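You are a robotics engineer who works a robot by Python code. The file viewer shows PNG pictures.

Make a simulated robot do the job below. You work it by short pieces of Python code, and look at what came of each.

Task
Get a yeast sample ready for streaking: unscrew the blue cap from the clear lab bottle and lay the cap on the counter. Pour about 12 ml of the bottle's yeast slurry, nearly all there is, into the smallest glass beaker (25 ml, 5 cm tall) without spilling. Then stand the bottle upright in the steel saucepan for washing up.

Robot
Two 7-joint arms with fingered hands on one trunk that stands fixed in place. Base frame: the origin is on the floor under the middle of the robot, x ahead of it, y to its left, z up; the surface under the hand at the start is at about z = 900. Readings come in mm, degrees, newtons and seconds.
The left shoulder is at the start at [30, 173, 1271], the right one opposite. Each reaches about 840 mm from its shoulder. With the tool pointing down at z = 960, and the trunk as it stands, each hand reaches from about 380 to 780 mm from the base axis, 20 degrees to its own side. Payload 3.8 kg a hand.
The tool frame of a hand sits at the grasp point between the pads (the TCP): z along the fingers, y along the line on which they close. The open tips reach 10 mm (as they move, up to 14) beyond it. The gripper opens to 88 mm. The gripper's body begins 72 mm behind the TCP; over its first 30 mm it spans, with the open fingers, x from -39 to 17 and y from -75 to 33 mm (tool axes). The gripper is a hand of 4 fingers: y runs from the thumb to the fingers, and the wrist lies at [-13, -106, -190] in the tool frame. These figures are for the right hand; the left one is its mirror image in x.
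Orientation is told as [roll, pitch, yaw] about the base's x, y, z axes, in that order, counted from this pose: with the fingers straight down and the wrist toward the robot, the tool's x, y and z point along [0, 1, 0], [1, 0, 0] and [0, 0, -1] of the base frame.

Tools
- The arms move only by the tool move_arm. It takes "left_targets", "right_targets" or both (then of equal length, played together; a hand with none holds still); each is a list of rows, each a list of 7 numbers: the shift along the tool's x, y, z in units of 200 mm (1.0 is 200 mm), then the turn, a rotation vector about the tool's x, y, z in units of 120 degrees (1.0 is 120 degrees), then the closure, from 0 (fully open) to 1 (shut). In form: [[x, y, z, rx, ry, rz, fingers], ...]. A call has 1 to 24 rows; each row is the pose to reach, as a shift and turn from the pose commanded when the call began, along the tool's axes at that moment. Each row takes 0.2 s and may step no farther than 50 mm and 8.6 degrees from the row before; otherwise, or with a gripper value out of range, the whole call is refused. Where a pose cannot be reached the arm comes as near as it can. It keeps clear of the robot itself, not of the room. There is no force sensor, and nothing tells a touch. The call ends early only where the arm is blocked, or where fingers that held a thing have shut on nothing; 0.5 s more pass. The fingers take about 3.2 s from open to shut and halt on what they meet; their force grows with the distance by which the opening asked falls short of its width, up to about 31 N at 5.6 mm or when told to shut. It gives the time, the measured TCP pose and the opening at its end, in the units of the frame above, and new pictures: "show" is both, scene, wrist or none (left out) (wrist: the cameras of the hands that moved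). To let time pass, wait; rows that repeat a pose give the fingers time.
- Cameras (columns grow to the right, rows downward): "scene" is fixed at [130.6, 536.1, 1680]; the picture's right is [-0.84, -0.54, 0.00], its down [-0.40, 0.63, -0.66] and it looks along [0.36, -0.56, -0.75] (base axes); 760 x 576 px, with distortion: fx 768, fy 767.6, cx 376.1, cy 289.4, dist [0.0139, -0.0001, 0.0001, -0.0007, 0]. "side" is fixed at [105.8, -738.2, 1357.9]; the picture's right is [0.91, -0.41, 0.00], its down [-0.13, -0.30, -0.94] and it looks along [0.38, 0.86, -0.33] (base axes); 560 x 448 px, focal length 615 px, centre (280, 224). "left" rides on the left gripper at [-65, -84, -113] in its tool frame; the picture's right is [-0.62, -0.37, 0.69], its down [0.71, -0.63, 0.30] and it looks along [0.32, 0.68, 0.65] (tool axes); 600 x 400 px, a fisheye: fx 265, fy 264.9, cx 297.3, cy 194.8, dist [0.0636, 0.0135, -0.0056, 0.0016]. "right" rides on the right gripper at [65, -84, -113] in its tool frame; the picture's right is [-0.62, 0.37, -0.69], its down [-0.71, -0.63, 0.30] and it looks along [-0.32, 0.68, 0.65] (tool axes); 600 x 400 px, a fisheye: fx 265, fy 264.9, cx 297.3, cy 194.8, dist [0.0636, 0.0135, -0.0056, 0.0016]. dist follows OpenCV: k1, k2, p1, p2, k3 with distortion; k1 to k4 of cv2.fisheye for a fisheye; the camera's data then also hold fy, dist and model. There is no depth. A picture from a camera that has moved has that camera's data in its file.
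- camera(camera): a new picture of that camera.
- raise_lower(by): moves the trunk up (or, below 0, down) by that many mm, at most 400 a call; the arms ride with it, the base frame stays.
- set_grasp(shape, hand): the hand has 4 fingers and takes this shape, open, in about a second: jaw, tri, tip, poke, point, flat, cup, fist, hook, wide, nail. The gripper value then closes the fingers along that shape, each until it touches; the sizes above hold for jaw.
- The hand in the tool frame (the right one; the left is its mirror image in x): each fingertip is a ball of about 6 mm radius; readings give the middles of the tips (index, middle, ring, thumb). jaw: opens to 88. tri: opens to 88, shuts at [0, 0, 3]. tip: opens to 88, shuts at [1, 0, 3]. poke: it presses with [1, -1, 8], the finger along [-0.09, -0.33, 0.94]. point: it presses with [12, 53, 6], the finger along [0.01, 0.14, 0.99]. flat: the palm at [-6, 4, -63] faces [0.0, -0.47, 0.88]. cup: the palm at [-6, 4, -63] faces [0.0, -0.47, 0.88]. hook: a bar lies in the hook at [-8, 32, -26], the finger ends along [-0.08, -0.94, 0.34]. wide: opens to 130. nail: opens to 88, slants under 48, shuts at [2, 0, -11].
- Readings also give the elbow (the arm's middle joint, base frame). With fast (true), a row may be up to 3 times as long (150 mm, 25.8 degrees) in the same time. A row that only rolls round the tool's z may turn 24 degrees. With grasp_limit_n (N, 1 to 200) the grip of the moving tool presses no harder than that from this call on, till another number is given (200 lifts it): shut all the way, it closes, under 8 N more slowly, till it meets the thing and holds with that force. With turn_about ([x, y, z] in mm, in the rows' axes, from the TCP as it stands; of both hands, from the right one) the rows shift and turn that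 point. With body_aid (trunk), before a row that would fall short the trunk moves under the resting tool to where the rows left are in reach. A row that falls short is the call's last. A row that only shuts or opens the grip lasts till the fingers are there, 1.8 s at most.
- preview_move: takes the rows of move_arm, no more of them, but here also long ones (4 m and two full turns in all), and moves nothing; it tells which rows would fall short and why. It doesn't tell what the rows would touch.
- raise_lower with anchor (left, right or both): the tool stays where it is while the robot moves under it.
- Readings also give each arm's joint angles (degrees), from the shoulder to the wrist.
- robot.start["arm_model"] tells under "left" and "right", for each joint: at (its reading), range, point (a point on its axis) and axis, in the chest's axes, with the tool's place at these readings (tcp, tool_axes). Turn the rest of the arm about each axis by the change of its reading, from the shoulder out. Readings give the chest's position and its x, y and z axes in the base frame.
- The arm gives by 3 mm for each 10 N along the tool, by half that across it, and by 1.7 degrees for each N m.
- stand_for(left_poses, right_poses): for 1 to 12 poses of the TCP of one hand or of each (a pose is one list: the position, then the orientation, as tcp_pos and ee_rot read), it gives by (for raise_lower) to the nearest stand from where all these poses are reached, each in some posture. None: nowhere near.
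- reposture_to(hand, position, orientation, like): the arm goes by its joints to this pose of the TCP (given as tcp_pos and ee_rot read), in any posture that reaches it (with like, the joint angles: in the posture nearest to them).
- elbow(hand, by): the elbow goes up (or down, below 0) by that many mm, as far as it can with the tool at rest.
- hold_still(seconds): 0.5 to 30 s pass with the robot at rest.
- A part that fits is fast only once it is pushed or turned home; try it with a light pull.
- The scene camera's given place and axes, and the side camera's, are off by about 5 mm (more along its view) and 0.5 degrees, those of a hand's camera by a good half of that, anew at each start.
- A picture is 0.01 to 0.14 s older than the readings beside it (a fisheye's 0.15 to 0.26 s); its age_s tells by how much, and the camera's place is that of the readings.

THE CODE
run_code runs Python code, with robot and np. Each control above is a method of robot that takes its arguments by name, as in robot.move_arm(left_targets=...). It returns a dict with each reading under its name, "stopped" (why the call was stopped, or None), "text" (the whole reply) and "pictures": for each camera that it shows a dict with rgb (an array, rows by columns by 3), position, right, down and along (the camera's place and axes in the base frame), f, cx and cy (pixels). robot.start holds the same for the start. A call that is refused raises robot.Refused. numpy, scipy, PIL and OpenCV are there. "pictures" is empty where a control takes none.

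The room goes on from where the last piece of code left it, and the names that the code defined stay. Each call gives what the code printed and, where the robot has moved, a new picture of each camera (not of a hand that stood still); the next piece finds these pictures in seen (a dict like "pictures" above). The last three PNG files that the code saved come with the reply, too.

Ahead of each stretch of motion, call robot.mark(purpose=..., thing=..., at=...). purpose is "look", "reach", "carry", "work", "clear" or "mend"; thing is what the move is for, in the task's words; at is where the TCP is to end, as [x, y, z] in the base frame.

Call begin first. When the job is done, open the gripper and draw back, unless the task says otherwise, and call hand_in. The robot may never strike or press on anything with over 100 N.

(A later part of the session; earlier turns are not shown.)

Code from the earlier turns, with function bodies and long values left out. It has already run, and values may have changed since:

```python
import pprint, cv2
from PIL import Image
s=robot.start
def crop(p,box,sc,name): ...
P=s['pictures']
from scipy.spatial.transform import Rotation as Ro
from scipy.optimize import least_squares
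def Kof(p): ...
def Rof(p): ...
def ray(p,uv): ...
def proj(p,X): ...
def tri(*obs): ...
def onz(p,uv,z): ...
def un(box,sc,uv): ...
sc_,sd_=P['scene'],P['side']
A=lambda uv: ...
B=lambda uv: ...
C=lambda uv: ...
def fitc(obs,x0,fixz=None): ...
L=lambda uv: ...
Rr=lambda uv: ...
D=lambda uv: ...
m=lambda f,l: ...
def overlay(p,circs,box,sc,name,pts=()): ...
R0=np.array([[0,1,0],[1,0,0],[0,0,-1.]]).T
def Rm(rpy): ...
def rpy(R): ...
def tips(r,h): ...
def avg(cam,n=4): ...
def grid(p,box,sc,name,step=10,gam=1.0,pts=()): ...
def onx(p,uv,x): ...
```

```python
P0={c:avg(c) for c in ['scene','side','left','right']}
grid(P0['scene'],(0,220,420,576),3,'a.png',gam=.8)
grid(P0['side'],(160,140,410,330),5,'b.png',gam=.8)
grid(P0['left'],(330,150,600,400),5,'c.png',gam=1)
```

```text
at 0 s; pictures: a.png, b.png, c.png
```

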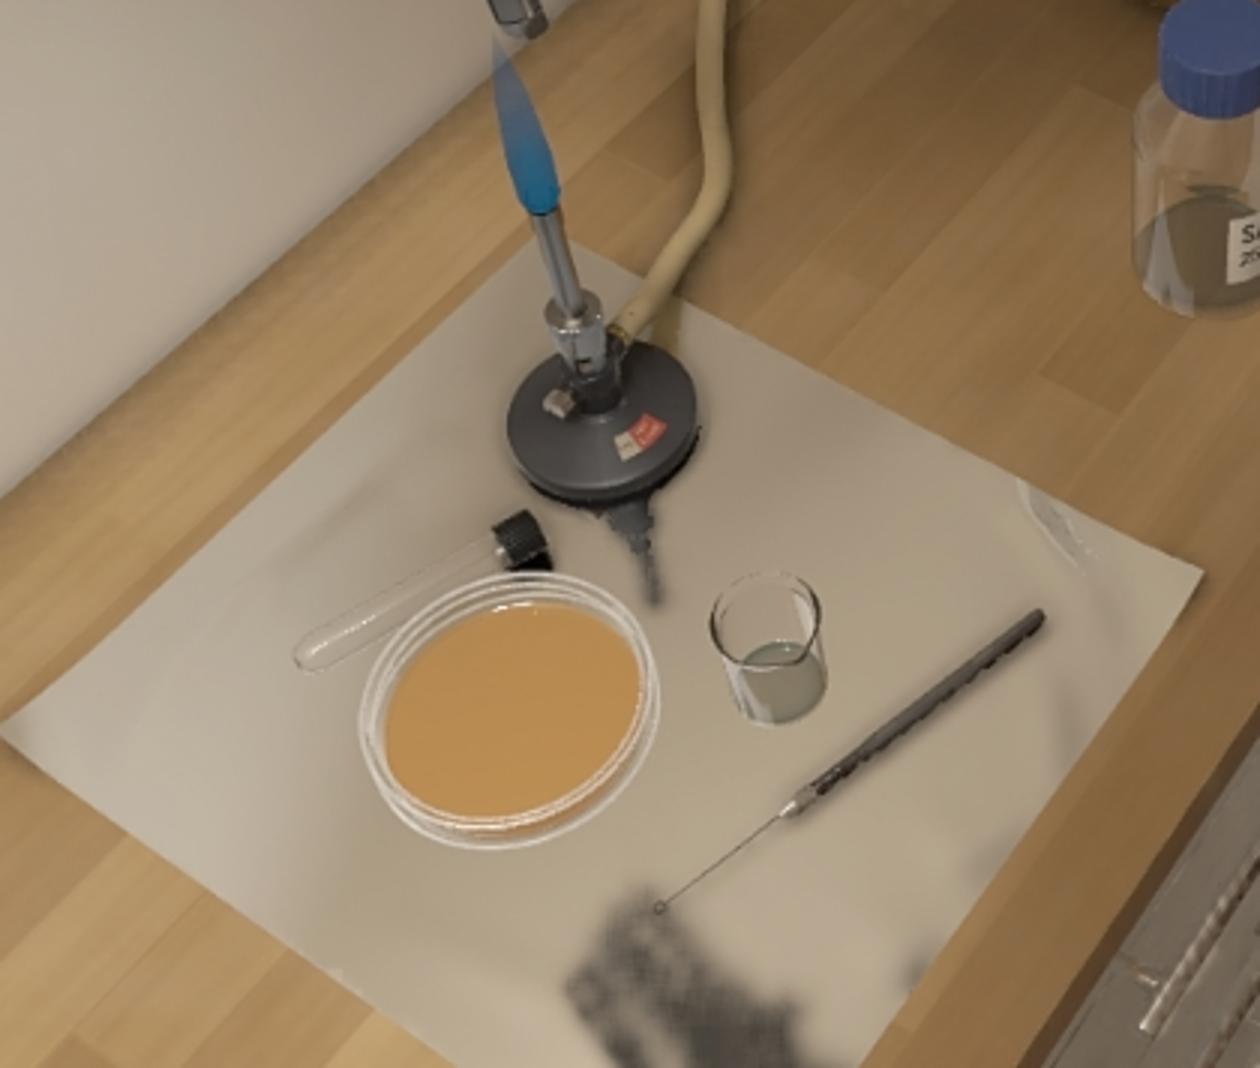

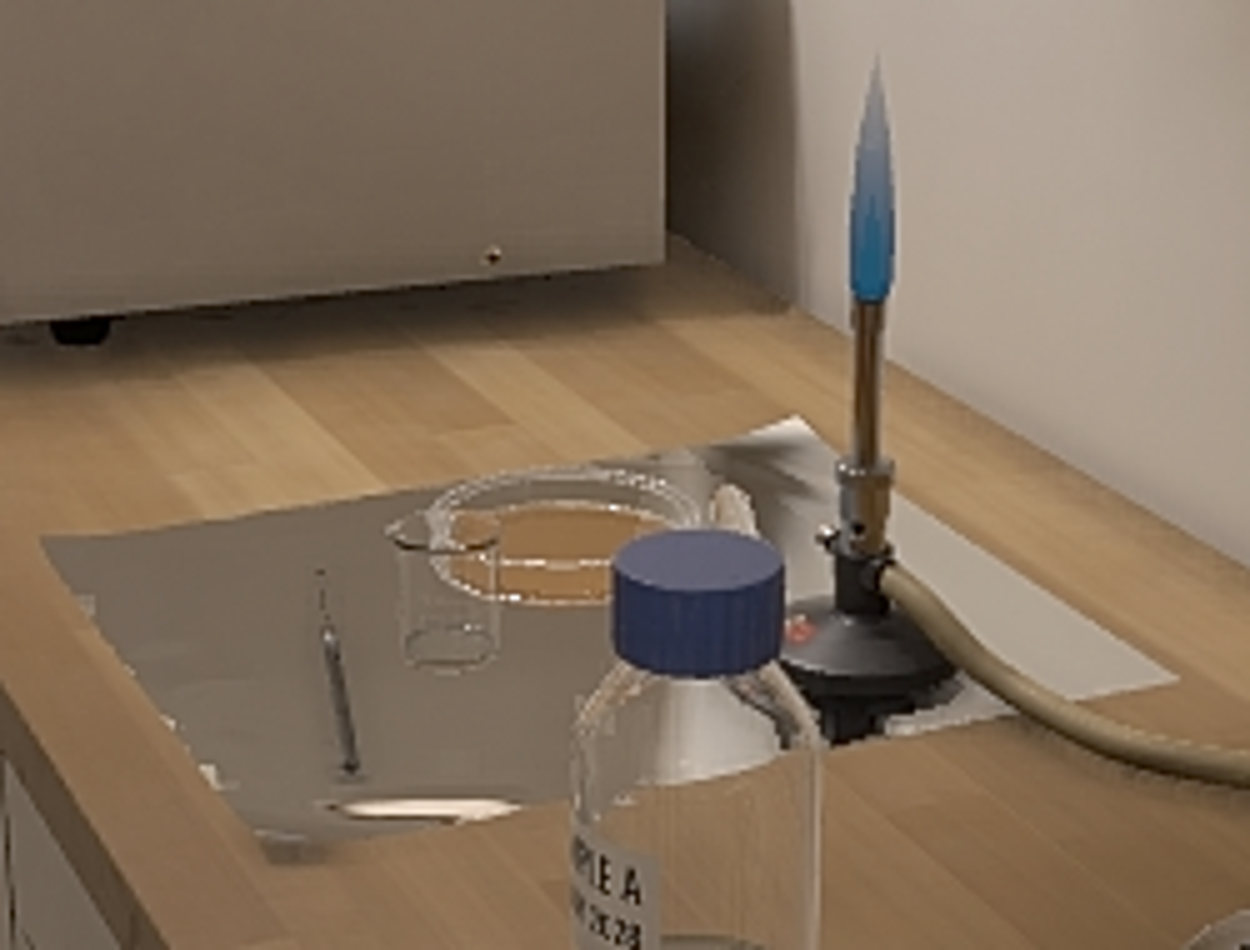

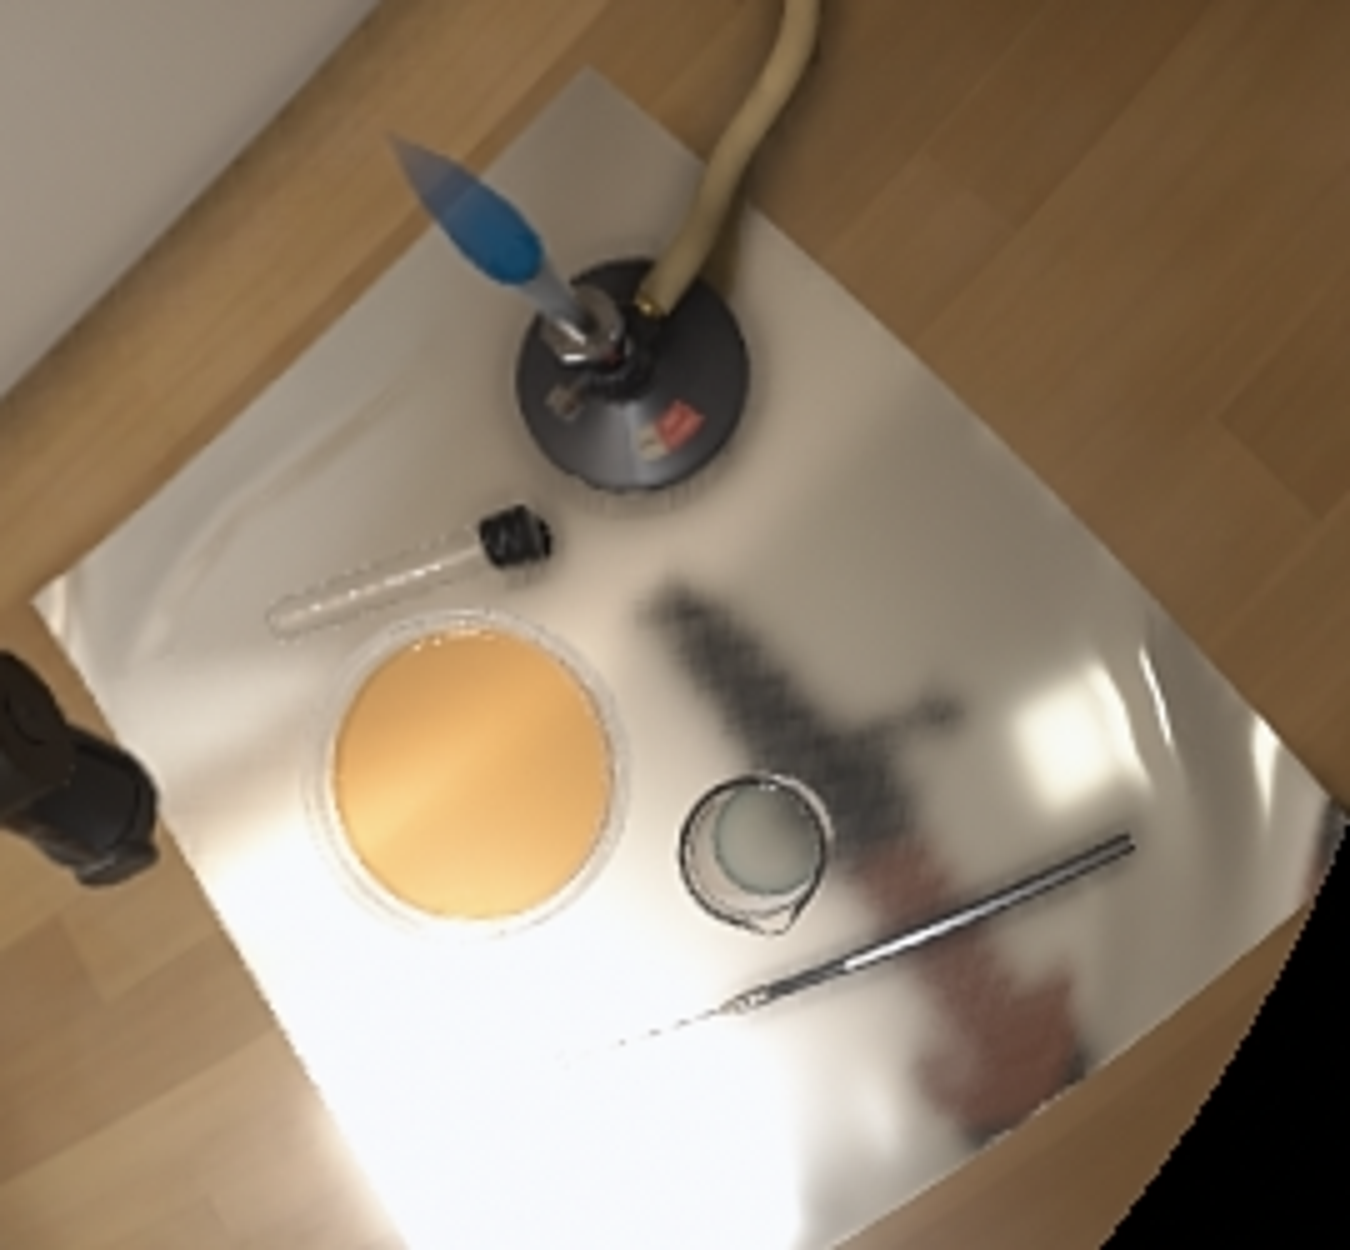

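```python
grid(P0['right'],(0,0,300,300),4,'a.png',gam=.7)
grid(P0['scene'],(240,70,520,330),4,'b.png',gam=.7)
grid(P0['side'],(250,230,560,448),4,'c.png',gam=.7)
```

```text
at 0 s; pictures: a.png, b.png, c.png
```

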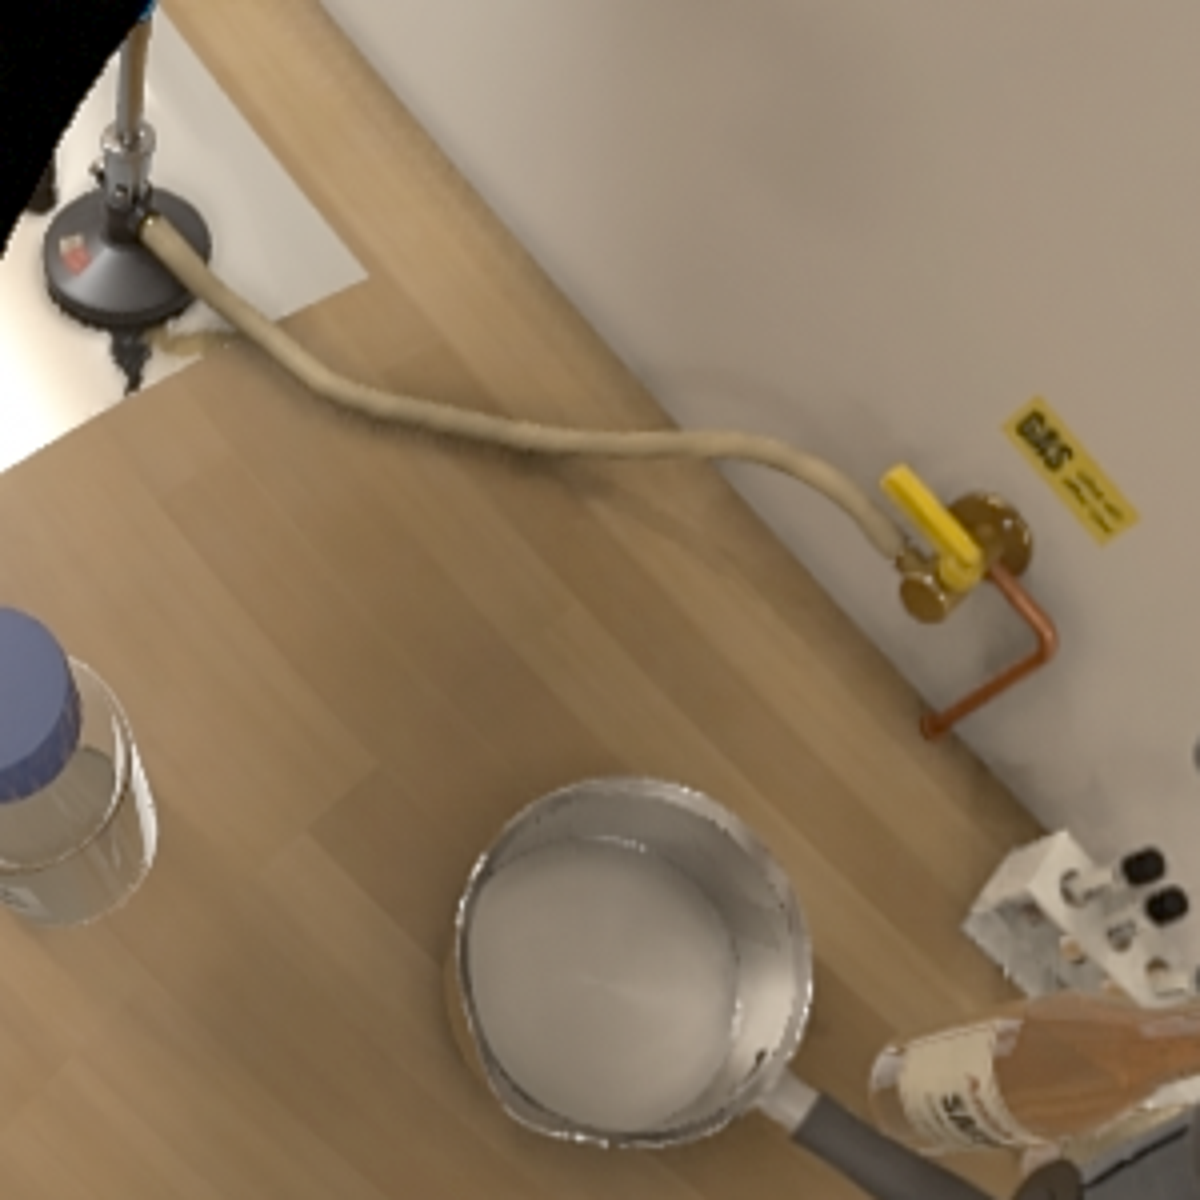

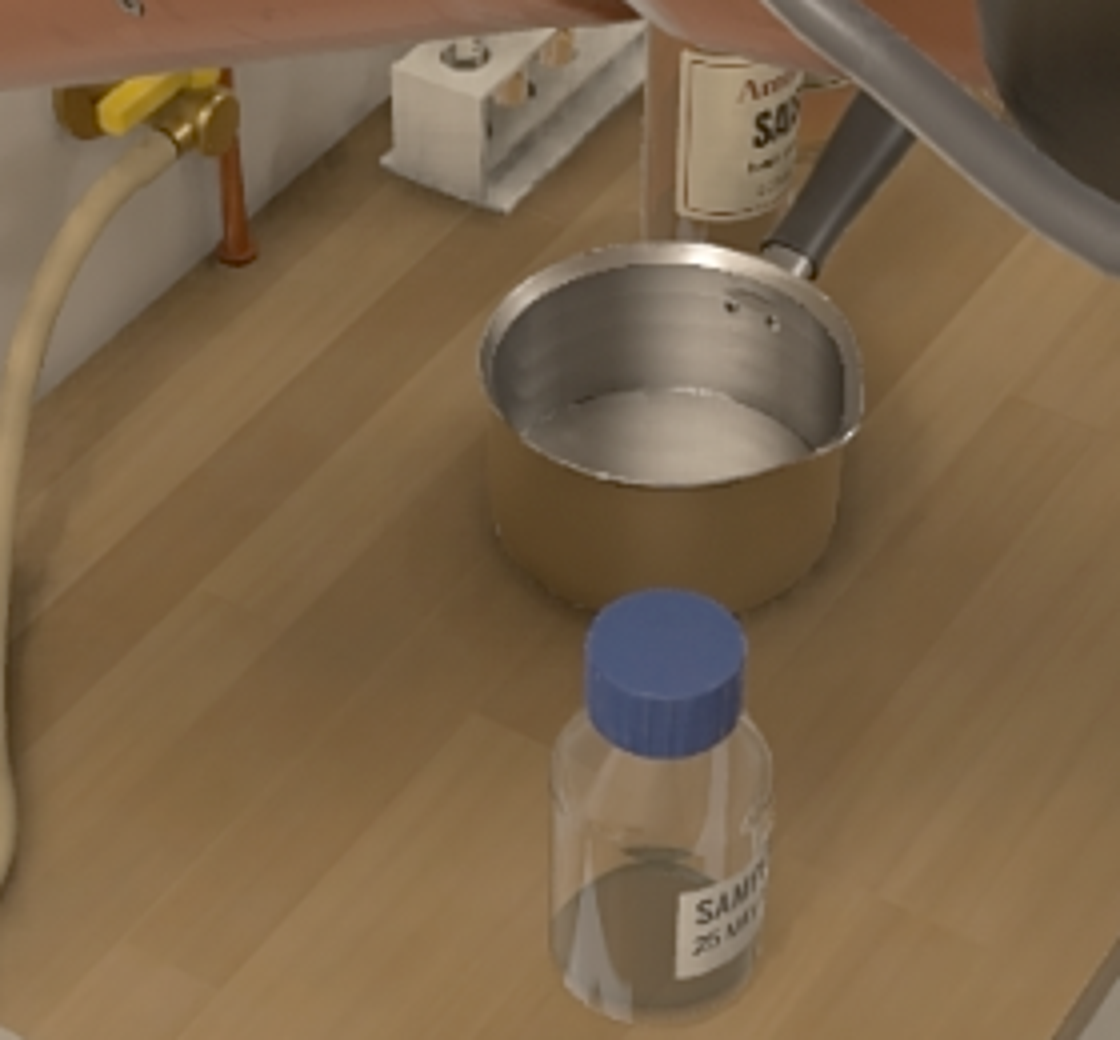

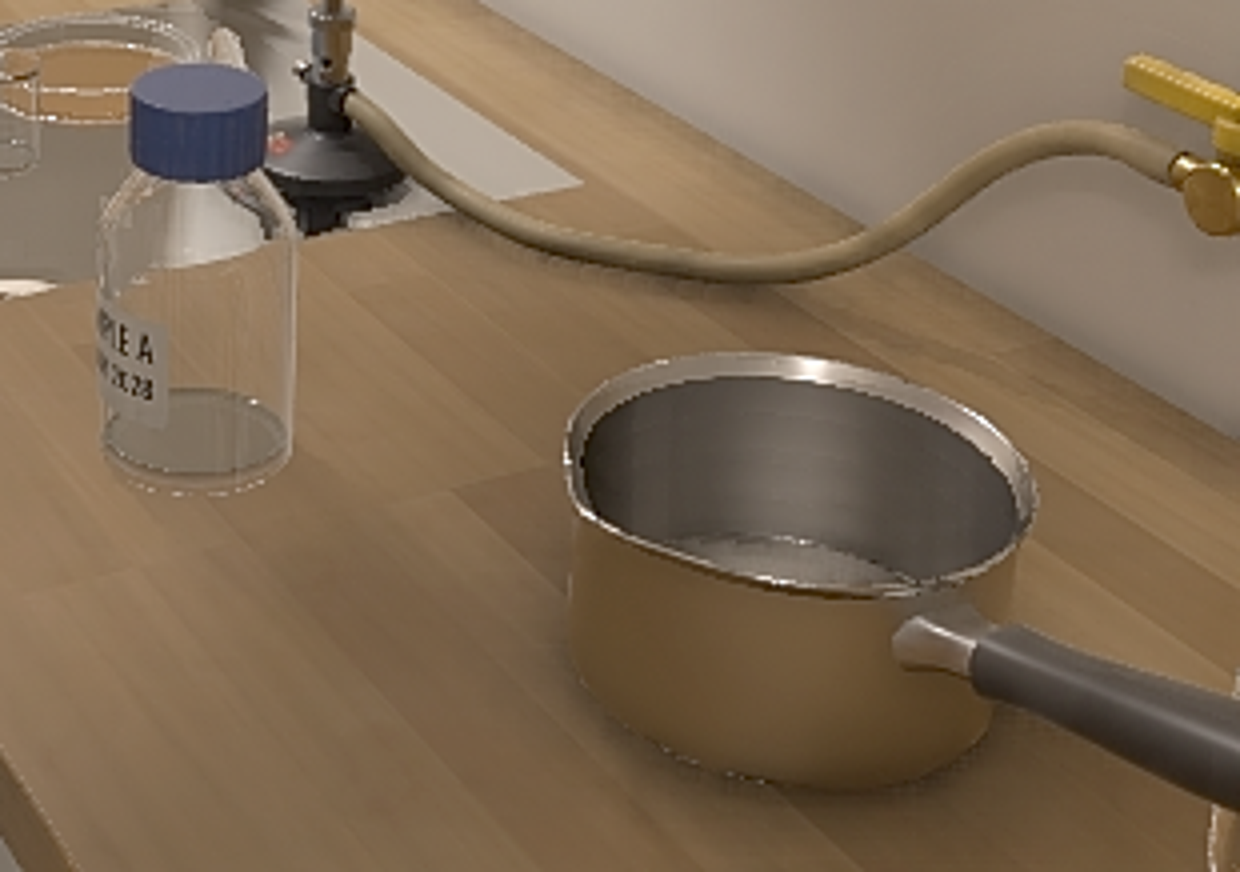

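```python
S1=lambda *u:('scene',un((0,220),3,u));D1=lambda *u:('side',un((160,140),5,u));L1=lambda *u:('left',un((330,150),5,u))
R2=lambda *u:('right',un((0,0),4,u));S2=lambda *u:('scene',un((240,70),4,u));D2=lambda *u:('side',un((250,230),4,u))
feats=[ # (on counter, obs)
(0,[S1(1203,570),D1(262,840)]),
(0,[D1(797,415),L1(32,598)]),
(1,[D1(1181,680),L1(587,66),R2(371,277)]),
(0,[S1(648,432),D1(799,629),L1(678,424),R2(77,260)]),
(0,[S1(1041,613),D1(350,765),L1(1133,840)]),
(0,[S1(659,908),D1(320,572),L1(562,1058)]),
(0,[S1(519,536),L1(515,536)]),
(0,[S1(495,35),D1(879,48),L1(388,132)]),
(1,[S1(1038,373),L1(1222,420)]),
(1,[S1(1115,414),L1(1320,517)]),
(1,[S2(470,714),R2(378,764)]),
(1,[D2(452,490),R2(306,829)]),
(0,[S2(237,254),R2(932,726)]),
(0,[S2(219,124),R2(922,599),D2(1210,201)]),
(0,[S2(508,210),R2(964,927)]),
(0,[S2(391,66),R2(1064,830)]),
(0,[S1(799,662),D1(386,531),L1(782,933)]),
(0,[('side',(292.5,86)),('left',un((170,130),5,(498,898)))]),
]
tipobs=[('left','left',[un((170,130),5,u) for u in [(590,268),(534,339),(458,393),(905,905)]]),
('right','right',[un((215,135),5,u) for u in [(456,270),(514,340),(588,397),(140,925)]]),
('side','right',[un((380,0),7,u) for u in [(748,843),(822,865),(895,858),(212,895)]]),
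('scene','left',[un((20,90),5,u) for u in [(360,447),(297,497),(225,526),(765,675)]])]
cams=['scene','side','left','right']
def corr(p,d):
    q=dict(p);R=Rof(p);q['position']=np.array(p['position'])+R.T@d[:3]
    R=Ro.from_rotvec(np.radians(d[3:])).as_matrix()@R;q['right'],q['down'],q['along']=R;return q
def circres(p,pts,c):
    r=[]
    for u in pts:
        o,d=ray(p,u);X=o+d*(c[2]-o[2])/d[2];a=np.arctan2(X[1]-c[1],X[0]-c[0])
        th=a+np.linspace(-.4,.4,41);uv=proj(p,np.c_[c[0]+c[3]*np.cos(th),c[1]+c[3]*np.sin(th),np.full_like(th,c[2])])
        i=min(np.argmin(np.linalg.norm(uv-u,axis=1)),39);t=uv[i+1]-uv[i];t/=np.linalg.norm(t);e=np.array(u)-uv[i];r.append(t[0]*e[1]-t[1]*e[0])
    return r
circs={'cap':([450,-32,1044,23.6],[('scene',m(A,[(232,605),(332,536),(432,605),(332,673),(262,555),(402,555)])),('side',m(B,[(438,226),(559,181),(680,222),(559,267)])),('right',[un((0,130),7,u) for u in [(5,153),(75,183),(118,280),(85,375),(10,430)]])]),
'beaker':([481,236,952,20],[('scene',m(C,[(291,385),(318,308),(380,262),(460,244),(540,265),(590,350),(330,465),(400,496)])),('side',m(B,[(282,185),(207,210)])),('left',[L1(*u)[1] for u in [(678,850),(700,797),(755,771),(812,792),(833,845),(705,910)]])]),
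'pan':([558,-222,972,69],[('scene',m(A,[(100,255),(140,165),(230,115),(340,100),(450,120),(150,350),(240,397),(340,408)])),('side',m(D,[(225,151),(340,140),(480,160),(620,215),(698,320),(640,410),(500,447)])),('right',m(Rr,[(456,410),(490,325),(560,268),(630,256),(720,287),(790,370),(812,470),(780,560),(690,620)]))])}
X0=[tri(*[(P0[c],u) for c,u in f[1]]) for f in feats];print([x[1] for x in X0])
x0=np.r_[np.zeros(24),901,0,np.ravel([x[0] for x in X0]),np.ravel([c[0] for c in circs.values()])]
def res(x):
    Q={c:corr(P0[c],x[6*i:6*i+6]) for i,c in enumerate(cams)};r=[]
    for i,c in enumerate(cams):
        k=1 if i<2 else .55; r+=list(x[6*i:6*i+6]/(k*np.array([3,3,5,.33,.33,.33])))
    r+=[(x[24]-900)/2,x[25]/3]
    for j,(on,ob) in enumerate(feats):
        X=x[26+3*j:29+3*j]
        for c,u in ob: r+=list((proj(Q[c],X)[0]-u)/.5)
        if on:r.append((X[2]-x[24])/.5)
    for c,h,us in tipobs:
        T=tips(s,h)+[0,0,x[25]]; r+=list(((proj(Q[c],T)-us)/np.array([1.2,1.2,1.2,3])[:,None]).ravel())
    o=26+3*len(feats)
    for j,(k,(c0,ob)) in enumerate(circs.items()):
        for c,us in ob: r+=list(np.array(circres(Q[c],us,x[o+4*j:o+4*j+4]))/.5)
    return np.array(r)
f=least_squares(lambda d:res(x0+d),np.zeros(len(x0)),loss='soft_l1',jac='2-point',max_nfev=30);x=x0+f.x
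np.set_printoptions(suppress=True,precision=2,linewidth=150)
print(x[:24].reshape(4,6),x[24:26]);print(x[26:-12].reshape(-1,3));print(x[-12:].reshape(3,4));print(np.abs(f.fun).max(),np.std(f.fun))
CD={c:x[6*i:6*i+6] for i,c in enumerate(cams)}
Q0={c:corr(P0[c],CD[c]) for c in cams}
```

```text
[[2.0, 2.0], [1.7, 1.7], [2.7, 3.0, 5.4], [1.0, 1.5, 4.5, 5.7], [2.3, 2.0, 3.2], [2.3, 1.6, 3.3], [1.3, 1.3], [1.7, 1.0, 1.4], [2.2, 2.2], [2.2, 2.2], [3.6, 3.6], [2.2, 2.2], [3.6, 3.6], [2.7, 4.6, 2.0], [2.6, 2.6], [3.8, 3.8], [1.8, 1.2, 2.4], [16.5, 16.5]]
[[ 0.32  3.84 -4.03  0.05  0.02 -0.04]
 [ 1.22 -0.97  4.04  0.25  0.12  0.03]
 [ 0.61  0.65 -2.44  0.29 -0.1  -0.  ]
 [ 1.06 -1.35 -0.24 -0.22 -0.2  -0.11]] [898.3    0.35]
[[ 366.98  111.03  905.54]
 [ 712.86  411.38  902.66]
 [ 712.35  110.88  898.07]
 [ 592.28  179.25  911.16]
 [ 411.96  159.11  901.23]
 [ 460.02  331.47  899.07]
 [ 604.56  243.29  906.05]
 [ 617.62  178.7  1124.41]
 [ 479.31   61.04  898.41]
 [ 440.27   61.19  898.35]
 [ 561.28  -89.96  898.24]
 [ 520.72  -91.16  898.32]
 [ 788.37 -258.65  898.89]
 [ 741.83 -199.31 1014.21]
 [ 708.67 -340.09  902.16]
 [ 762.24 -336.79  954.  ]
 [ 457.1   245.55  947.75]
 [ 560.26  311.46 1219.78]]
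[[ 449.84  -30.66 1040.86   23.48]
 [ 478.89  237.86  947.93   20.5 ]
 [ 559.85 -220.53  970.     69.47]]
37.2843714544 2.6682571368267682
at 0 s; pictures: none, as the robot has not moved
```

```python
feats=feats[:-1]
X0=[tri(*[(P0[c],u) for c,u in f[1]]) for f in feats]
x0=np.r_[np.zeros(24),901,0,np.ravel([x[0] for x in X0]),np.ravel([c[0] for c in circs.values()])]
f=least_squares(lambda d:res(x0+d),np.zeros(len(x0)),loss='soft_l1',jac='2-point',max_nfev=30);x=x0+f.x
print(x[:24].reshape(4,6),x[24:26]);print(x[-12:].reshape(3,4));print(np.abs(f.fun).max(),np.std(f.fun))
CD={c:x[6*i:6*i+6].copy() for i,c in enumerate(cams)}
Q0={c:corr(P0[c],CD[c]) for c in cams}
cov=np.linalg.inv(f.jac.T@f.jac);print(np.sqrt(np.diag(cov))[-12:],np.sqrt(cov[24,24]))
# hand geometry (right) from side + own camera
Tr=np.array(s['right_tcp_pos']);Rr_=Rm(s['right_ee_rot'])
H1=lambda *u:(Q0['side'],un((380,0),7,u));H2=lambda *u:(Q0['right'],un((215,135),5,u))
for n,a,b in [('idx dip',(730,760),(505,250)),('idx pip',(700,620),(600,235)),('ring dip',(915,762),(665,372)),('ring pip',(910,605),(785,350)),('th ip',(250,765),(265,875)),('th mcp',(312,548),(520,765))]:
    X,e=tri(H1(*a),H2(*b));print(n,Rr_.T@(X-Tr),e)
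def ontool(u,xt):
    o,d=ray(*H1(*u));o=Rr_.T@(o-Tr);d=Rr_.T@d;return o+d*(xt-o[0])/d[0]
print('ring mcp',ontool((815,370),-31),'palm',ontool((620,410),5),ontool((470,345),0),'flange',ontool((210,182),-13),ontool((70,70),-13))
overlay(Q0['side'],[(450,-31,z,r) for z,r in [(900,34.5),(985,34.5),(1015,23.5),(1041,23.5)]],(260,235,340,365),8,'a.png')
grid(Q0['scene'],(60,0,300,160),5,'b.png',gam=.55)
grid(Q0['side'],(200,0,480,70),5,'c.png',gam=.55)
```

```text
[[-0.35  3.52 -3.05  0.05 -0.01 -0.05]
 [ 0.67 -1.62  4.39  0.28  0.06 -0.08]
 [ 0.82  1.05 -2.96  0.2  -0.04  0.04]
 [ 1.05 -1.54 -0.16 -0.18 -0.21 -0.15]] [898.38   0.39]
[[ 450.11  -30.59 1041.     23.44]
 [ 479.16  237.67  948.23   20.47]
 [ 559.88 -220.5   969.98   69.44]]
2.0824017074749026 0.623174478285085
[0.94 0.83 1.42 0.27 1.17 0.84 1.78 0.23 1.11 0.85 1.59 0.32] 1.7016178351920848
idx dip [  6.64  45.21 -10.59] [0.2, 0.2]
idx pip [  7.29  36.81 -30.59] [0.5, 0.5]
ring dip [-23.56  50.96 -14.34] [0.2, 0.2]
ring pip [-23.32  46.46 -35.74] [0.3, 0.3]
th ip [  1.8 -43.3 -16.4] [0.2, 0.2]
th mcp [  3.74 -34.59 -44.59] [0.1, 0.1]
ring mcp [-31.    17.82 -68.68] palm [  5.    16.96 -61.01] [  0.   -13.91 -70.88] flange [-13.   -67.03 -92.84] [ -13.    -88.78 -106.2 ]
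at 0 s; pictures: a.png, b.png, c.png
```

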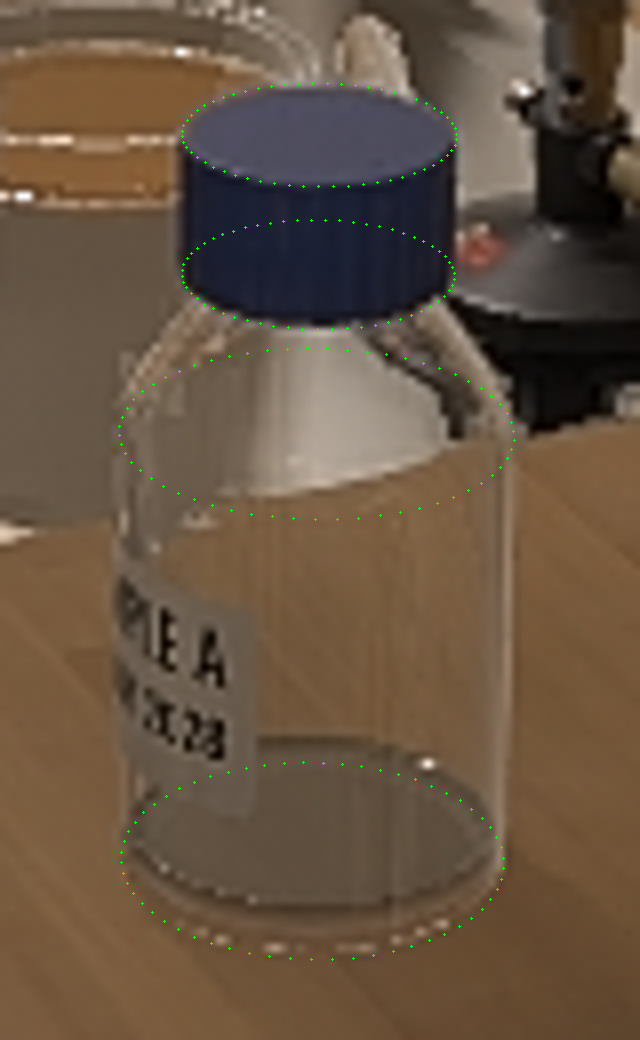

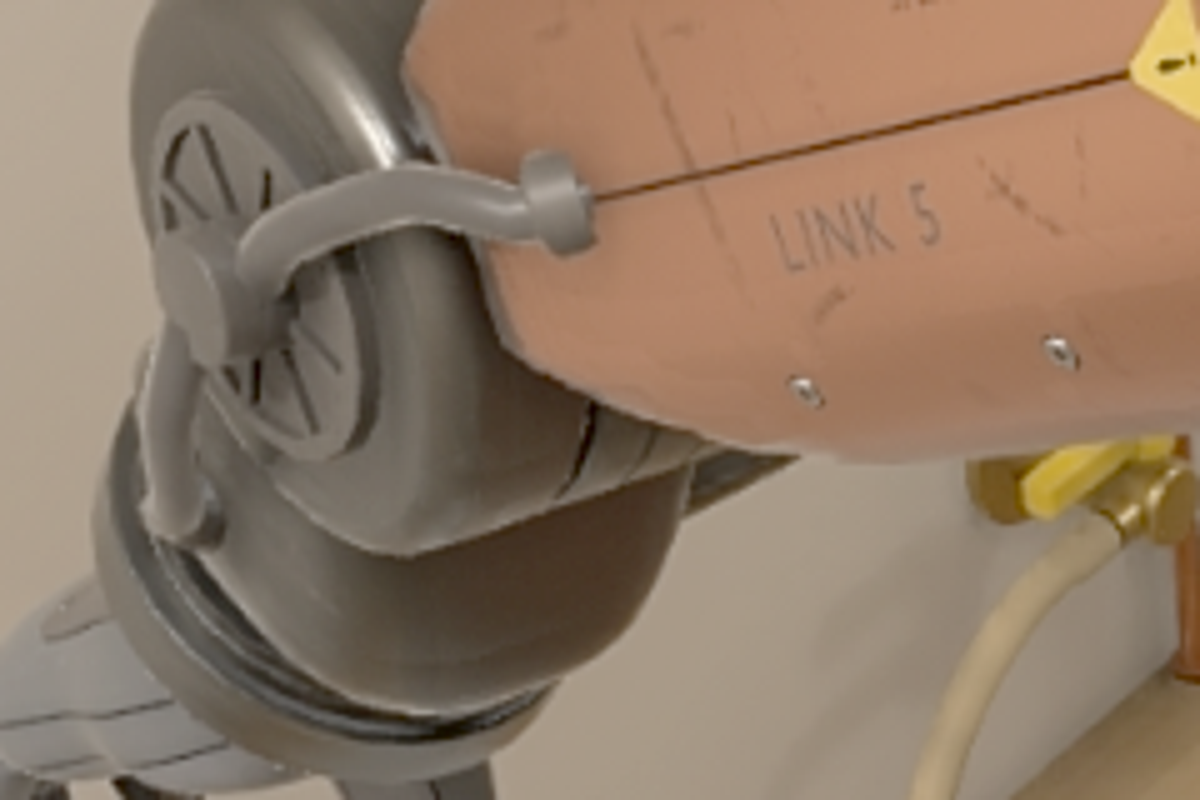

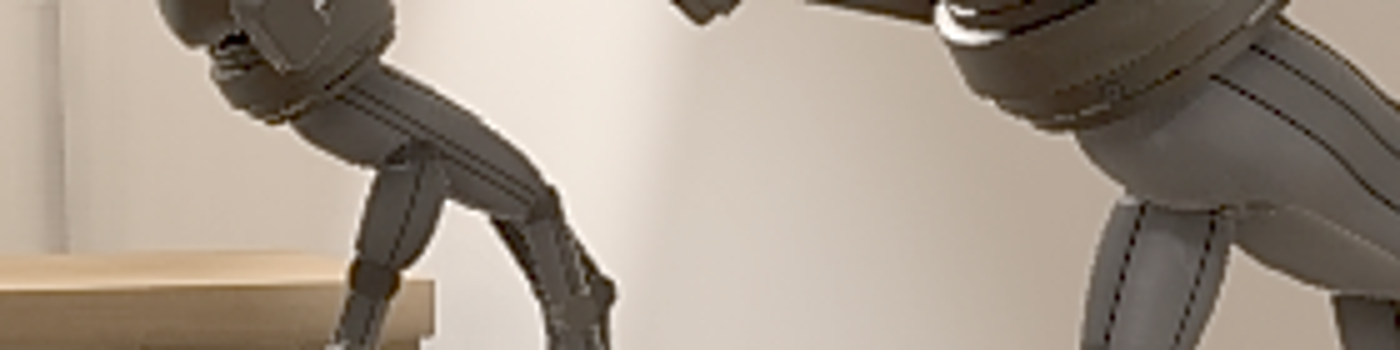

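```python
from scipy.spatial.transform import Slerp
AM=s['arm_model'];chest=np.array(s['chest position'])
def fk(h,q,ch=None):
    a=AM[h];R=np.eye(3);t=np.zeros(3);pts=[];ax=[]
    for i in range(7):
        p=np.array(a['point'][i]);w=np.array(a['axis'][i]);w=w/np.linalg.norm(w)
        pts.append(R@p+t);ax.append(R@w)
        Ri=Ro.from_rotvec(w*np.radians(q[i]-a['at'][i])).as_matrix()
        t=R@(p-Ri@p)+t;R=R@Ri
    c=chest if ch is None else ch
    return R@np.array(a['tcp'])+t+c,R@np.array(a['tool_axes']).T,np.array(pts)+c,np.array(ax)
def ik(h,p,R,q,ch=None):
    q=np.array(q,float);rg=np.array(AM[h]['range'])
    for _ in range(60):
        pp,RR,pts,ax=fk(h,q,ch);e=np.r_[(p-pp)/300,Ro.from_matrix(R@RR.T).as_rotvec()]
        if np.linalg.norm(e)<1e-3:break
        J=np.r_[np.cross(ax,pp-pts).T/300,ax.T]
        w=np.clip(np.minimum(q-rg[:,0],rg[:,1]-q)/25,.03,1)
        dq=w*(J.T@np.linalg.solve((J*w)@J.T+1e-3*np.eye(6),e));q=np.clip(q+np.degrees(dq)*.7,rg[:,0],rg[:,1])
    return q,np.linalg.norm(e)
Z=np.array([0,0,1.])
def Rz(a): return Ro.from_euler('z',a,degrees=True).as_matrix()
def RL(psi,th):
    f=np.array([np.cos(np.radians(psi)),np.sin(np.radians(psi)),0]);c,sn=np.cos(np.radians(th)),np.sin(np.radians(th))
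    z=f*c-Z*sn;x=-(f*sn+Z*c);return np.c_[x,np.cross(z,x),z]
cmd={h:[np.array(s[h+'_tcp_pos']),R0.copy(),0.] for h in('left','right')}
def rows(h,poses):
    p0,R_,_=cmd[h]
    return [[*map(float,R_.T@(p-p0)/200),*map(float,Ro.from_matrix(R_.T@R).as_rotvec(degrees=True)/120),float(g)] for p,R,g in poses]
TH=32;PSI=-95
BOT=np.array([450.1,-30.6,899.]);BK=np.array([479.2,237.7,948.5]);PAN=np.array([559.9,-220.5,970.])
Rg=RL(PSI,TH);pg=BOT+[0,-2,76]
q=s['left_joint angles'];sl=Slerp([0,1],Ro.from_matrix([R0,Rg]))
for t in np.linspace(0,1,10): q,e=ik('left',cmd['left'][0]*(1-t)+pg*t,sl(t).as_matrix(),q)
qg=q;print('left',q,e,fk('left',q)[2][[3,5]])
q=s['right_joint angles'];pc=BOT+[0,0,135]
for t in np.linspace(0,1,10): q,e=ik('right',cmd['right'][0]*(1-t)+pc*t,Rz(20*t)@R0,q)
for y in range(20,240,20):
    q,e=ik('right',pc,Rz(y)@R0,q);print(y,q,round(e,3),fk('right',q)[2][[3,5]].ravel().round())
print(robot.preview_move(left_targets=rows('left',[(np.array([450,200,1130.]),sl(.5).as_matrix(),0),(pg,Rg,0)]))['text'])
print(robot.preview_move(right_targets=rows('right',[(pc,Rz(y)@R0,0) for y in (20,60,100,130,150,165,179)]))['text'])
```

```text
left [ 39.45  76.43  33.57 115.66 -38.56 -26.13  12.12] 0.0004893724125520352 [[ 289.44  367.16 1252.23]
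 [ 359.28  143.73 1064.97]]
20 [-57.76  62.9  -53.33 126.75 -40.89 -33.39  53.27] 0.0 [ 212.    5. 1474.  355.  -79. 1224.]
40 [-50.89  60.78 -52.87 123.53 -58.49 -42.18  46.04] 0.001 [ 236.  -24. 1475.  377. -108. 1224.]
60 [-45.22  60.67 -52.52 117.27 -76.71 -50.12  41.73] 0.001 [ 255.  -45. 1468.  408. -129. 1224.]
80 [-41.22  62.56 -52.41 108.91 -92.59 -58.85  37.91] 0.001 [ 271.  -54. 1454.  444. -137. 1224.]
100 [ -38.4    65.52  -51.99   99.41 -105.74  -67.74   32.97] 0.001 [ 284.  -56. 1436.  481. -133. 1224.]
120 [ -36.58   68.91  -51.14   89.68 -117.03  -76.04   26.57] 0.001 [ 294.  -54. 1418.  514. -116. 1224.]
140 [ -35.81   72.35  -50.09   80.67 -127.25  -83.18   18.54] 0.001 [ 300.  -47. 1400.  539.  -89. 1224.]
160 [ -36.3    75.5   -49.09   73.45 -136.96  -88.49    8.66] 0.001 [ 302.  -36. 1385.  554.  -55. 1224.]
180 [ -38.34   78.02  -48.56   69.17 -146.25  -91.06   -3.21] 0.001 [ 297.  -21. 1375.  556.  -18. 1224.]
200 [ -42.43   80.04  -49.6    68.76 -154.06  -90.16  -17.21] 0.001 [ 285.    1. 1371.  545.   17. 1224.]
220 [ -48.59   81.76  -52.53   72.31 -159.42  -85.21  -32.88] 0.001 [ 264.   28. 1373.  523.   47. 1224.]
every row is in reach
left fingertips at the last pose, as now bent (base frame): [[498.0, -40.0, 979.0], [500.0, -34.0, 967.0], [501.0, -24.0, 957.0], [400.0, -28.0, 976.0]]
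every row is in reach
right fingertips at the last pose, as now bent (base frame): [[401.0, -35.0, 1033.0], [401.0, -21.0, 1032.0], [401.0, -7.0, 1035.0], [500.0, -32.0, 1034.0]]
at 0 s; pictures: scene, side
```

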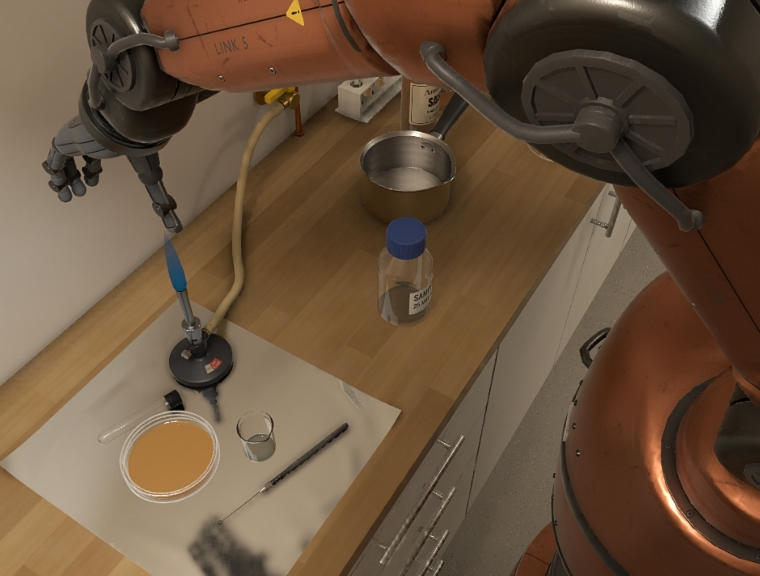

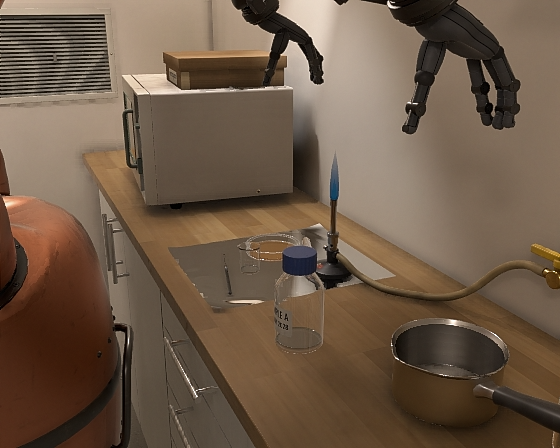

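```python
def az(a): return np.array([np.cos(np.radians(a)),np.sin(np.radians(a)),0])
def pourpose(phi,daz,lipw,rel=-17,Rup=None,mouth_t=None,rl=18):
    Ru=RL(daz-rel,TH) if Rup is None else Rz(daz-rel)@Rup
    d=az(daz);T=Ro.from_rotvec(np.cross(Z,d)*np.radians(phi)).as_matrix()
    mt=Ru.T@(Z*63) if mouth_t is None else mouth_t
    return lipw-T@(Ru@mt+d*rl),T@Ru
for DZ in(-125,-140,-155):
    q=qg;path=[]
    for t in np.linspace(0,1,8)[1:]:
        lip=(BOT+[0,0,200])*(1-t)+(BK+[0,0,25])*t
        path.append(pourpose(90*t*t,-112+(DZ+112)*t,lip))
    path+=[pourpose(ph,DZ,BK+[0,0,8]) for ph in(100,110,120,130,140)]
    print(DZ)
    for p,R in path:
        q,e=ik('left',p,R,q);print(p.round(),q.round(),round(e,3),fk('left',q)[2][[3,5]].ravel().round())
    back=path[::-1]+[(PAN+[0,0,110],RL(-80,TH)),(PAN+[0,-12,8],RL(-80,TH))]
    pl=[(np.array([450,200,1130.]),sl(.5).as_matrix()),(pg,Rg)]+path+back[2::3]+back[-2:]
    print(robot.preview_move(left_targets=rows('left',[(p,R,0) for p,R in pl]))['text'])
```

```text
-125
[ 462.   26. 1019.] [ 49.  69.  42. 118. -45. -13.  17.] 0.001 [ 249.  412. 1285.  376.  202. 1113.]
[ 470.   69. 1003.] [ 56.  70.  45. 114. -52.  -5.  15.] 0.0 [ 225.  433. 1273.  385.  240. 1109.]
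[479. 116. 990.] [ 59.  68.  46. 112. -57.  -1.  11.] 0.001 [ 211.  443. 1281.  391.  272. 1113.]
[490. 163. 981.] [ 56.  61.  40. 111. -60.  -4.   8.] 0.001 [ 213.  438. 1318.  393.  297. 1123.]
[501. 210. 978.] [ 44.  51.  22. 112. -54. -18.  -2.] 0.001 [ 235.  403. 1376.  386.  310. 1134.]
[511. 254. 982.] [ 31.  47.   4. 116. -40. -33. -23.] 0.001 [ 255.  363. 1410.  368.  311. 1137.]
[515. 289. 992.] [ 23.  49.  -7. 121. -28. -54. -47.] 0.001 [ 273.  337. 1411.  341.  302. 1121.]
[513. 286. 985.] [ 20.  54.  -9. 123. -23. -66. -57.] 0.0 [ 291.  325. 1391.  326.  281. 1097.]
[510. 281. 995.] [ 18.  56. -10. 125. -19. -77. -66.] 0.0 [ 302.  313. 1381.  313.  262. 1086.]
[ 505.  275. 1004.] [ 16.  60. -11. 126. -16. -88. -74.] 0.0 [ 314.  300. 1365.  300.  245. 1071.]
[ 500.  268. 1011.] [ 14.  65. -12. 126. -14. -99. -82.] 0.0 [ 325.  286. 1344.  290.  230. 1052.]
[ 495.  260. 1016.] [  13.   70.  -12.  125.  -13. -109.  -89.] 0.0 [ 335.  273. 1320.  281.  217. 1031.]
every row is in reach
left fingertips at the last pose, as now bent (base frame): [[609.0, -227.0, 982.0], [608.0, -221.0, 970.0], [607.0, -211.0, 960.0], [511.0, -241.0, 979.0]]
-140
[ 463.   26. 1019.] [ 51.  70.  44. 116. -48.  -9.  17.] 0.001 [ 245.  416. 1275.  383.  205. 1113.]
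[ 471.   68. 1003.] [ 60.  75.  52. 111. -56.   5.  13.] 0.0 [ 215.  439. 1243.  400.  245. 1109.]
[482. 114. 990.] [ 64.  77.  57. 107. -60.  15.   5.] 0.001 [ 196.  449. 1232.  413.  279. 1113.]
[495. 159. 981.] [ 65.  74.  58. 104. -65.  18.  -3.] 0.001 [ 188.  455. 1242.  419.  306. 1123.]
[510. 204. 978.] [ 65.  69.  54. 105. -74.  13.  -6.] 0.001 [ 186.  458. 1273.  415.  323. 1134.]
[522. 244. 982.] [ 48.  52.  25. 108. -64. -16. -18.] 0.001 [ 225.  414. 1370.  396.  332. 1137.]
[527. 278. 992.] [ 38.  49.   8. 114. -51. -40. -46.] 0.0 [ 242.  389. 1391.  362.  336. 1121.]
[524. 276. 985.] [ 36.  52.   5. 116. -45. -52. -61.] 0.0 [ 254.  384. 1376.  343.  319. 1097.]
[520. 272. 995.] [ 35.  54.   4. 120. -42. -62. -72.] 0.0 [ 260.  381. 1368.  325.  304. 1086.]
[ 514.  267. 1004.] [ 35.  57.   2. 122. -41. -73. -83.] 0.0 [ 268.  379. 1354.  308.  291. 1071.]
[ 507.  261. 1011.] [ 35.  61.   1. 123. -42. -83. -93.] 0.0 [ 275.  376. 1335.  294.  279. 1052.]
[ 500.  255. 1016.] [  34.   65.    0.  122.  -45.  -92. -102.] 0.0 [ 283.  372. 1312.  283.  269. 1031.]
every row is in reach
left fingertips at the last pose, as now bent (base frame): [[609.0, -227.0, 982.0], [608.0, -221.0, 970.0], [607.0, -211.0, 960.0], [511.0, -241.0, 979.0]]
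-155
[ 464.   25. 1019.] [ 53.  72.  47. 114. -51.  -4.  18.] 0.001 [ 241.  420. 1262.  391.  208. 1113.]
[ 473.   67. 1003.] [ 62.  80.  58. 107. -58.  15.  10.] 0.001 [ 208.  439. 1213.  415.  249. 1109.]
[485. 111. 990.] [ 65.  83.  64. 101. -59.  28.  -3.] 0.001 [ 196.  443. 1198.  435.  284. 1113.]
[501. 155. 981.] [ 66.  83.  66.  97. -62.  33. -15.] 0.001 [ 191.  446. 1201.  447.  311. 1123.]
[517. 196. 978.] [ 68.  81.  68.  97. -68.  33. -27.] 0.001 [ 182.  453. 1208.  446.  331. 1134.]
[531. 233. 982.] [ 72.  80.  69. 100. -77.  27. -39.] 0.001 [ 162.  464. 1211.  427.  346. 1137.]
[536. 264. 992.] [ 79.  83.  70. 105. -86.  17. -59.] 0.0 [ 123.  474. 1193.  391.  363. 1121.]
[533. 263. 985.] [  82.   86.   68.  108. -107.   11.  -50.] 0.001 [ 105.  473. 1172.  369.  352. 1097.]
[527. 260. 995.] [  88.   94.   72.  112. -122.   12.  -50.] 0.0 [  76.  462. 1130.  347.  342. 1086.]
[ 520.  257. 1004.] [  92.  100.   73.  115. -132.   10.  -55.] 0.0 [  53.  448. 1100.  328.  333. 1071.]
[ 512.  253. 1011.] [  96.  105.   71.  116. -139.    4.  -60.] 0.0 [  33.  434. 1079.  311.  325. 1052.]
[ 503.  249. 1016.] [  98.  108.   69.  116. -145.   -3.  -66.] 0.0 [  18.  422. 1064.  298.  319. 1031.]
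every row is in reach
left fingertips at the last pose, as now bent (base frame): [[609.0, -227.0, 982.0], [608.0, -221.0, 970.0], [607.0, -211.0, 960.0], [511.0, -241.0, 979.0]]
at 0 s; pictures: scene, side
```

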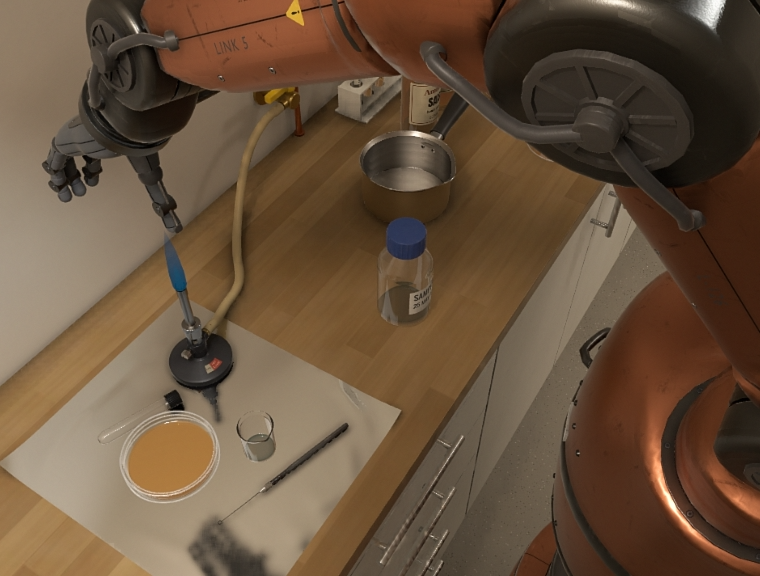

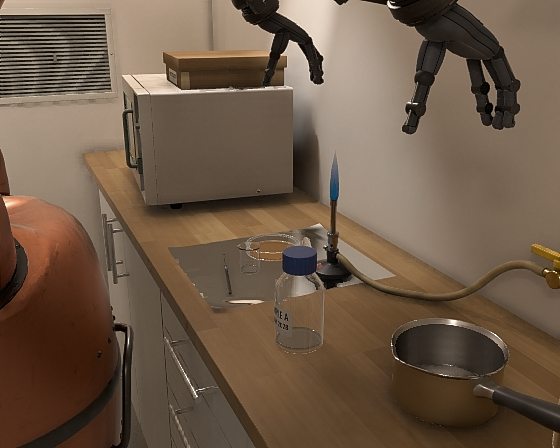

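```python
def bez(pts,t):
    pts=[np.array(p,float) for p in pts]
    while len(pts)>1: pts=[a*(1-t)+b*t for a,b in zip(pts,pts[1:])]
    return pts[0]
def ease(n,k=2):
    v=np.minimum(1,np.minimum(np.arange(1,n+1),np.arange(n,0,-1))/(k+1));return np.cumsum(v)/v.sum()
def slerp(Ra,Rb,t): return Ra@Ro.from_rotvec(Ro.from_matrix(Ra.T@Rb).as_rotvec()*t).as_matrix()
def curve(h,via,R,g,n,k=2):
    p0,Ra,g0=cmd[h];R=Ra if R is None else R;g=g0 if g is None else g
    return [(bez([p0]+list(via),t),slerp(Ra,R,t),g) for t in ease(n,k)]
def steps(h,ps):
    a=[tuple(cmd[h])]+ps
    return max(np.linalg.norm(b[0]-c[0]) for b,c in zip(a,a[1:])),max(np.degrees(Ro.from_matrix(b[1].T@c[1]).magnitude()) for b,c in zip(a,a[1:]))
def go(left=None,right=None,quiet=False,**kw):
    global last
    if left: kw['left_targets']=rows('left',left)
    if right: kw['right_targets']=rows('right',right)
    last=r=robot.move_arm(**kw)
    for h,ps in(('left',left),('right',right)):
        if ps:
            cmd[h]=[np.array(ps[-1][0]),np.array(ps[-1][1]),ps[-1][2]]
            ep=np.array(r[h+'_tcp_pos'])-cmd[h][0];er=Ro.from_matrix(Rm(r[h+'_ee_rot'])@cmd[h][1].T).as_rotvec(degrees=True)
            print(h,'t',r['t'],r[h+'_tcp_pos'],'err',ep,er,'w',r[h+'_gripper_width'],r[h+'_joint angles'],r[h+'_fingertips'])
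    if r['stopped'] or not quiet: print(r['text'])
    if r['stopped']: raise RuntimeError(r['stopped'])
    return r
def pic(c,n=1): return corr(avg(c,n),CD[c])
pg=BOT+az(PSI)*2+[0,0,76]
pre=pg-Rg[:,2]*55
ps=curve('left',[(440,245,1190),pre-Rg[:,2]*70,pre],Rg,0,14);print(steps('left',ps))
robot.mark(purpose='reach',thing='clear lab bottle',at=pg.tolist())
r=go(left=ps)
bc=[(450.1,-30.6,z,r) for z,r in [(900,34.5),(985,34.5),(1015,23.5),(1041,23.5)]]
pl=pic('left');overlay(pl,bc,(200,50,600,400),3,'a.png')
```

```text
(np.float64(35.16630109654641), np.float64(4.849704679387188))
left t 3.2 [454.4, 13.0, 1003.7] err [ 0.41 -0.87 -0.45] [-0.01 -0.1   0.2 ] w 87.4 [54.9, 76.6, 46.9, 119.1, -18.7, -13.9, -15.2] [[-5.8, 49.2, 2.2], [9.2, 50.4, 3.1], [23.0, 50.3, 0.2], [-0.3, -50.2, 0.0]]
t: 3.2
left_tcp_pos: [454.4, 13.0, 1003.7]
left_ee_rot: [-58.0, -0.1, -4.8]
left_gripper_width: 87.4
left_shape: jaw
left_fingertips: [[-5.8, 49.2, 2.2], [9.2, 50.4, 3.1], [23.0, 50.3, 0.2], [-0.3, -50.2, 0.0]]
left_joint angles: [54.9, 76.6, 46.9, 119.1, -18.7, -13.9, -15.2]
left_elbow: [234.4, 423.1, 1235.3]
right_tcp_pos: [510.7, -248.2, 1248.1]
right_ee_rot: [0.1, 0.0, 0.1]
right_gripper_width: 87.7
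right_shape: jaw
right_fingertips: [[5.0, 49.8, 1.7], [-9.0, 50.6, 2.7], [-22.7, 50.2, 0.0], [0.0, -50.6, 0.9]]
right_joint angles: [6.2, 12.0, 2.7, 108.6, -36.4, 24.2, 18.3]
right_elbow: [129.9, -286.1, 1561.1]
left joints allow a turn about the tool's z of: [190.0, -230.0]
trunk travel left (down, up): [-278.0, 312.0]
chest position: [-0.1, 0.6, 1272.4]
chest axes: [[1.0, 0.0, -0.0002], [0.0, 1.0, 0.0], [0.0002, 0.0, 1.0]]
at 3 s; pictures: scene, left, side, a.png
```

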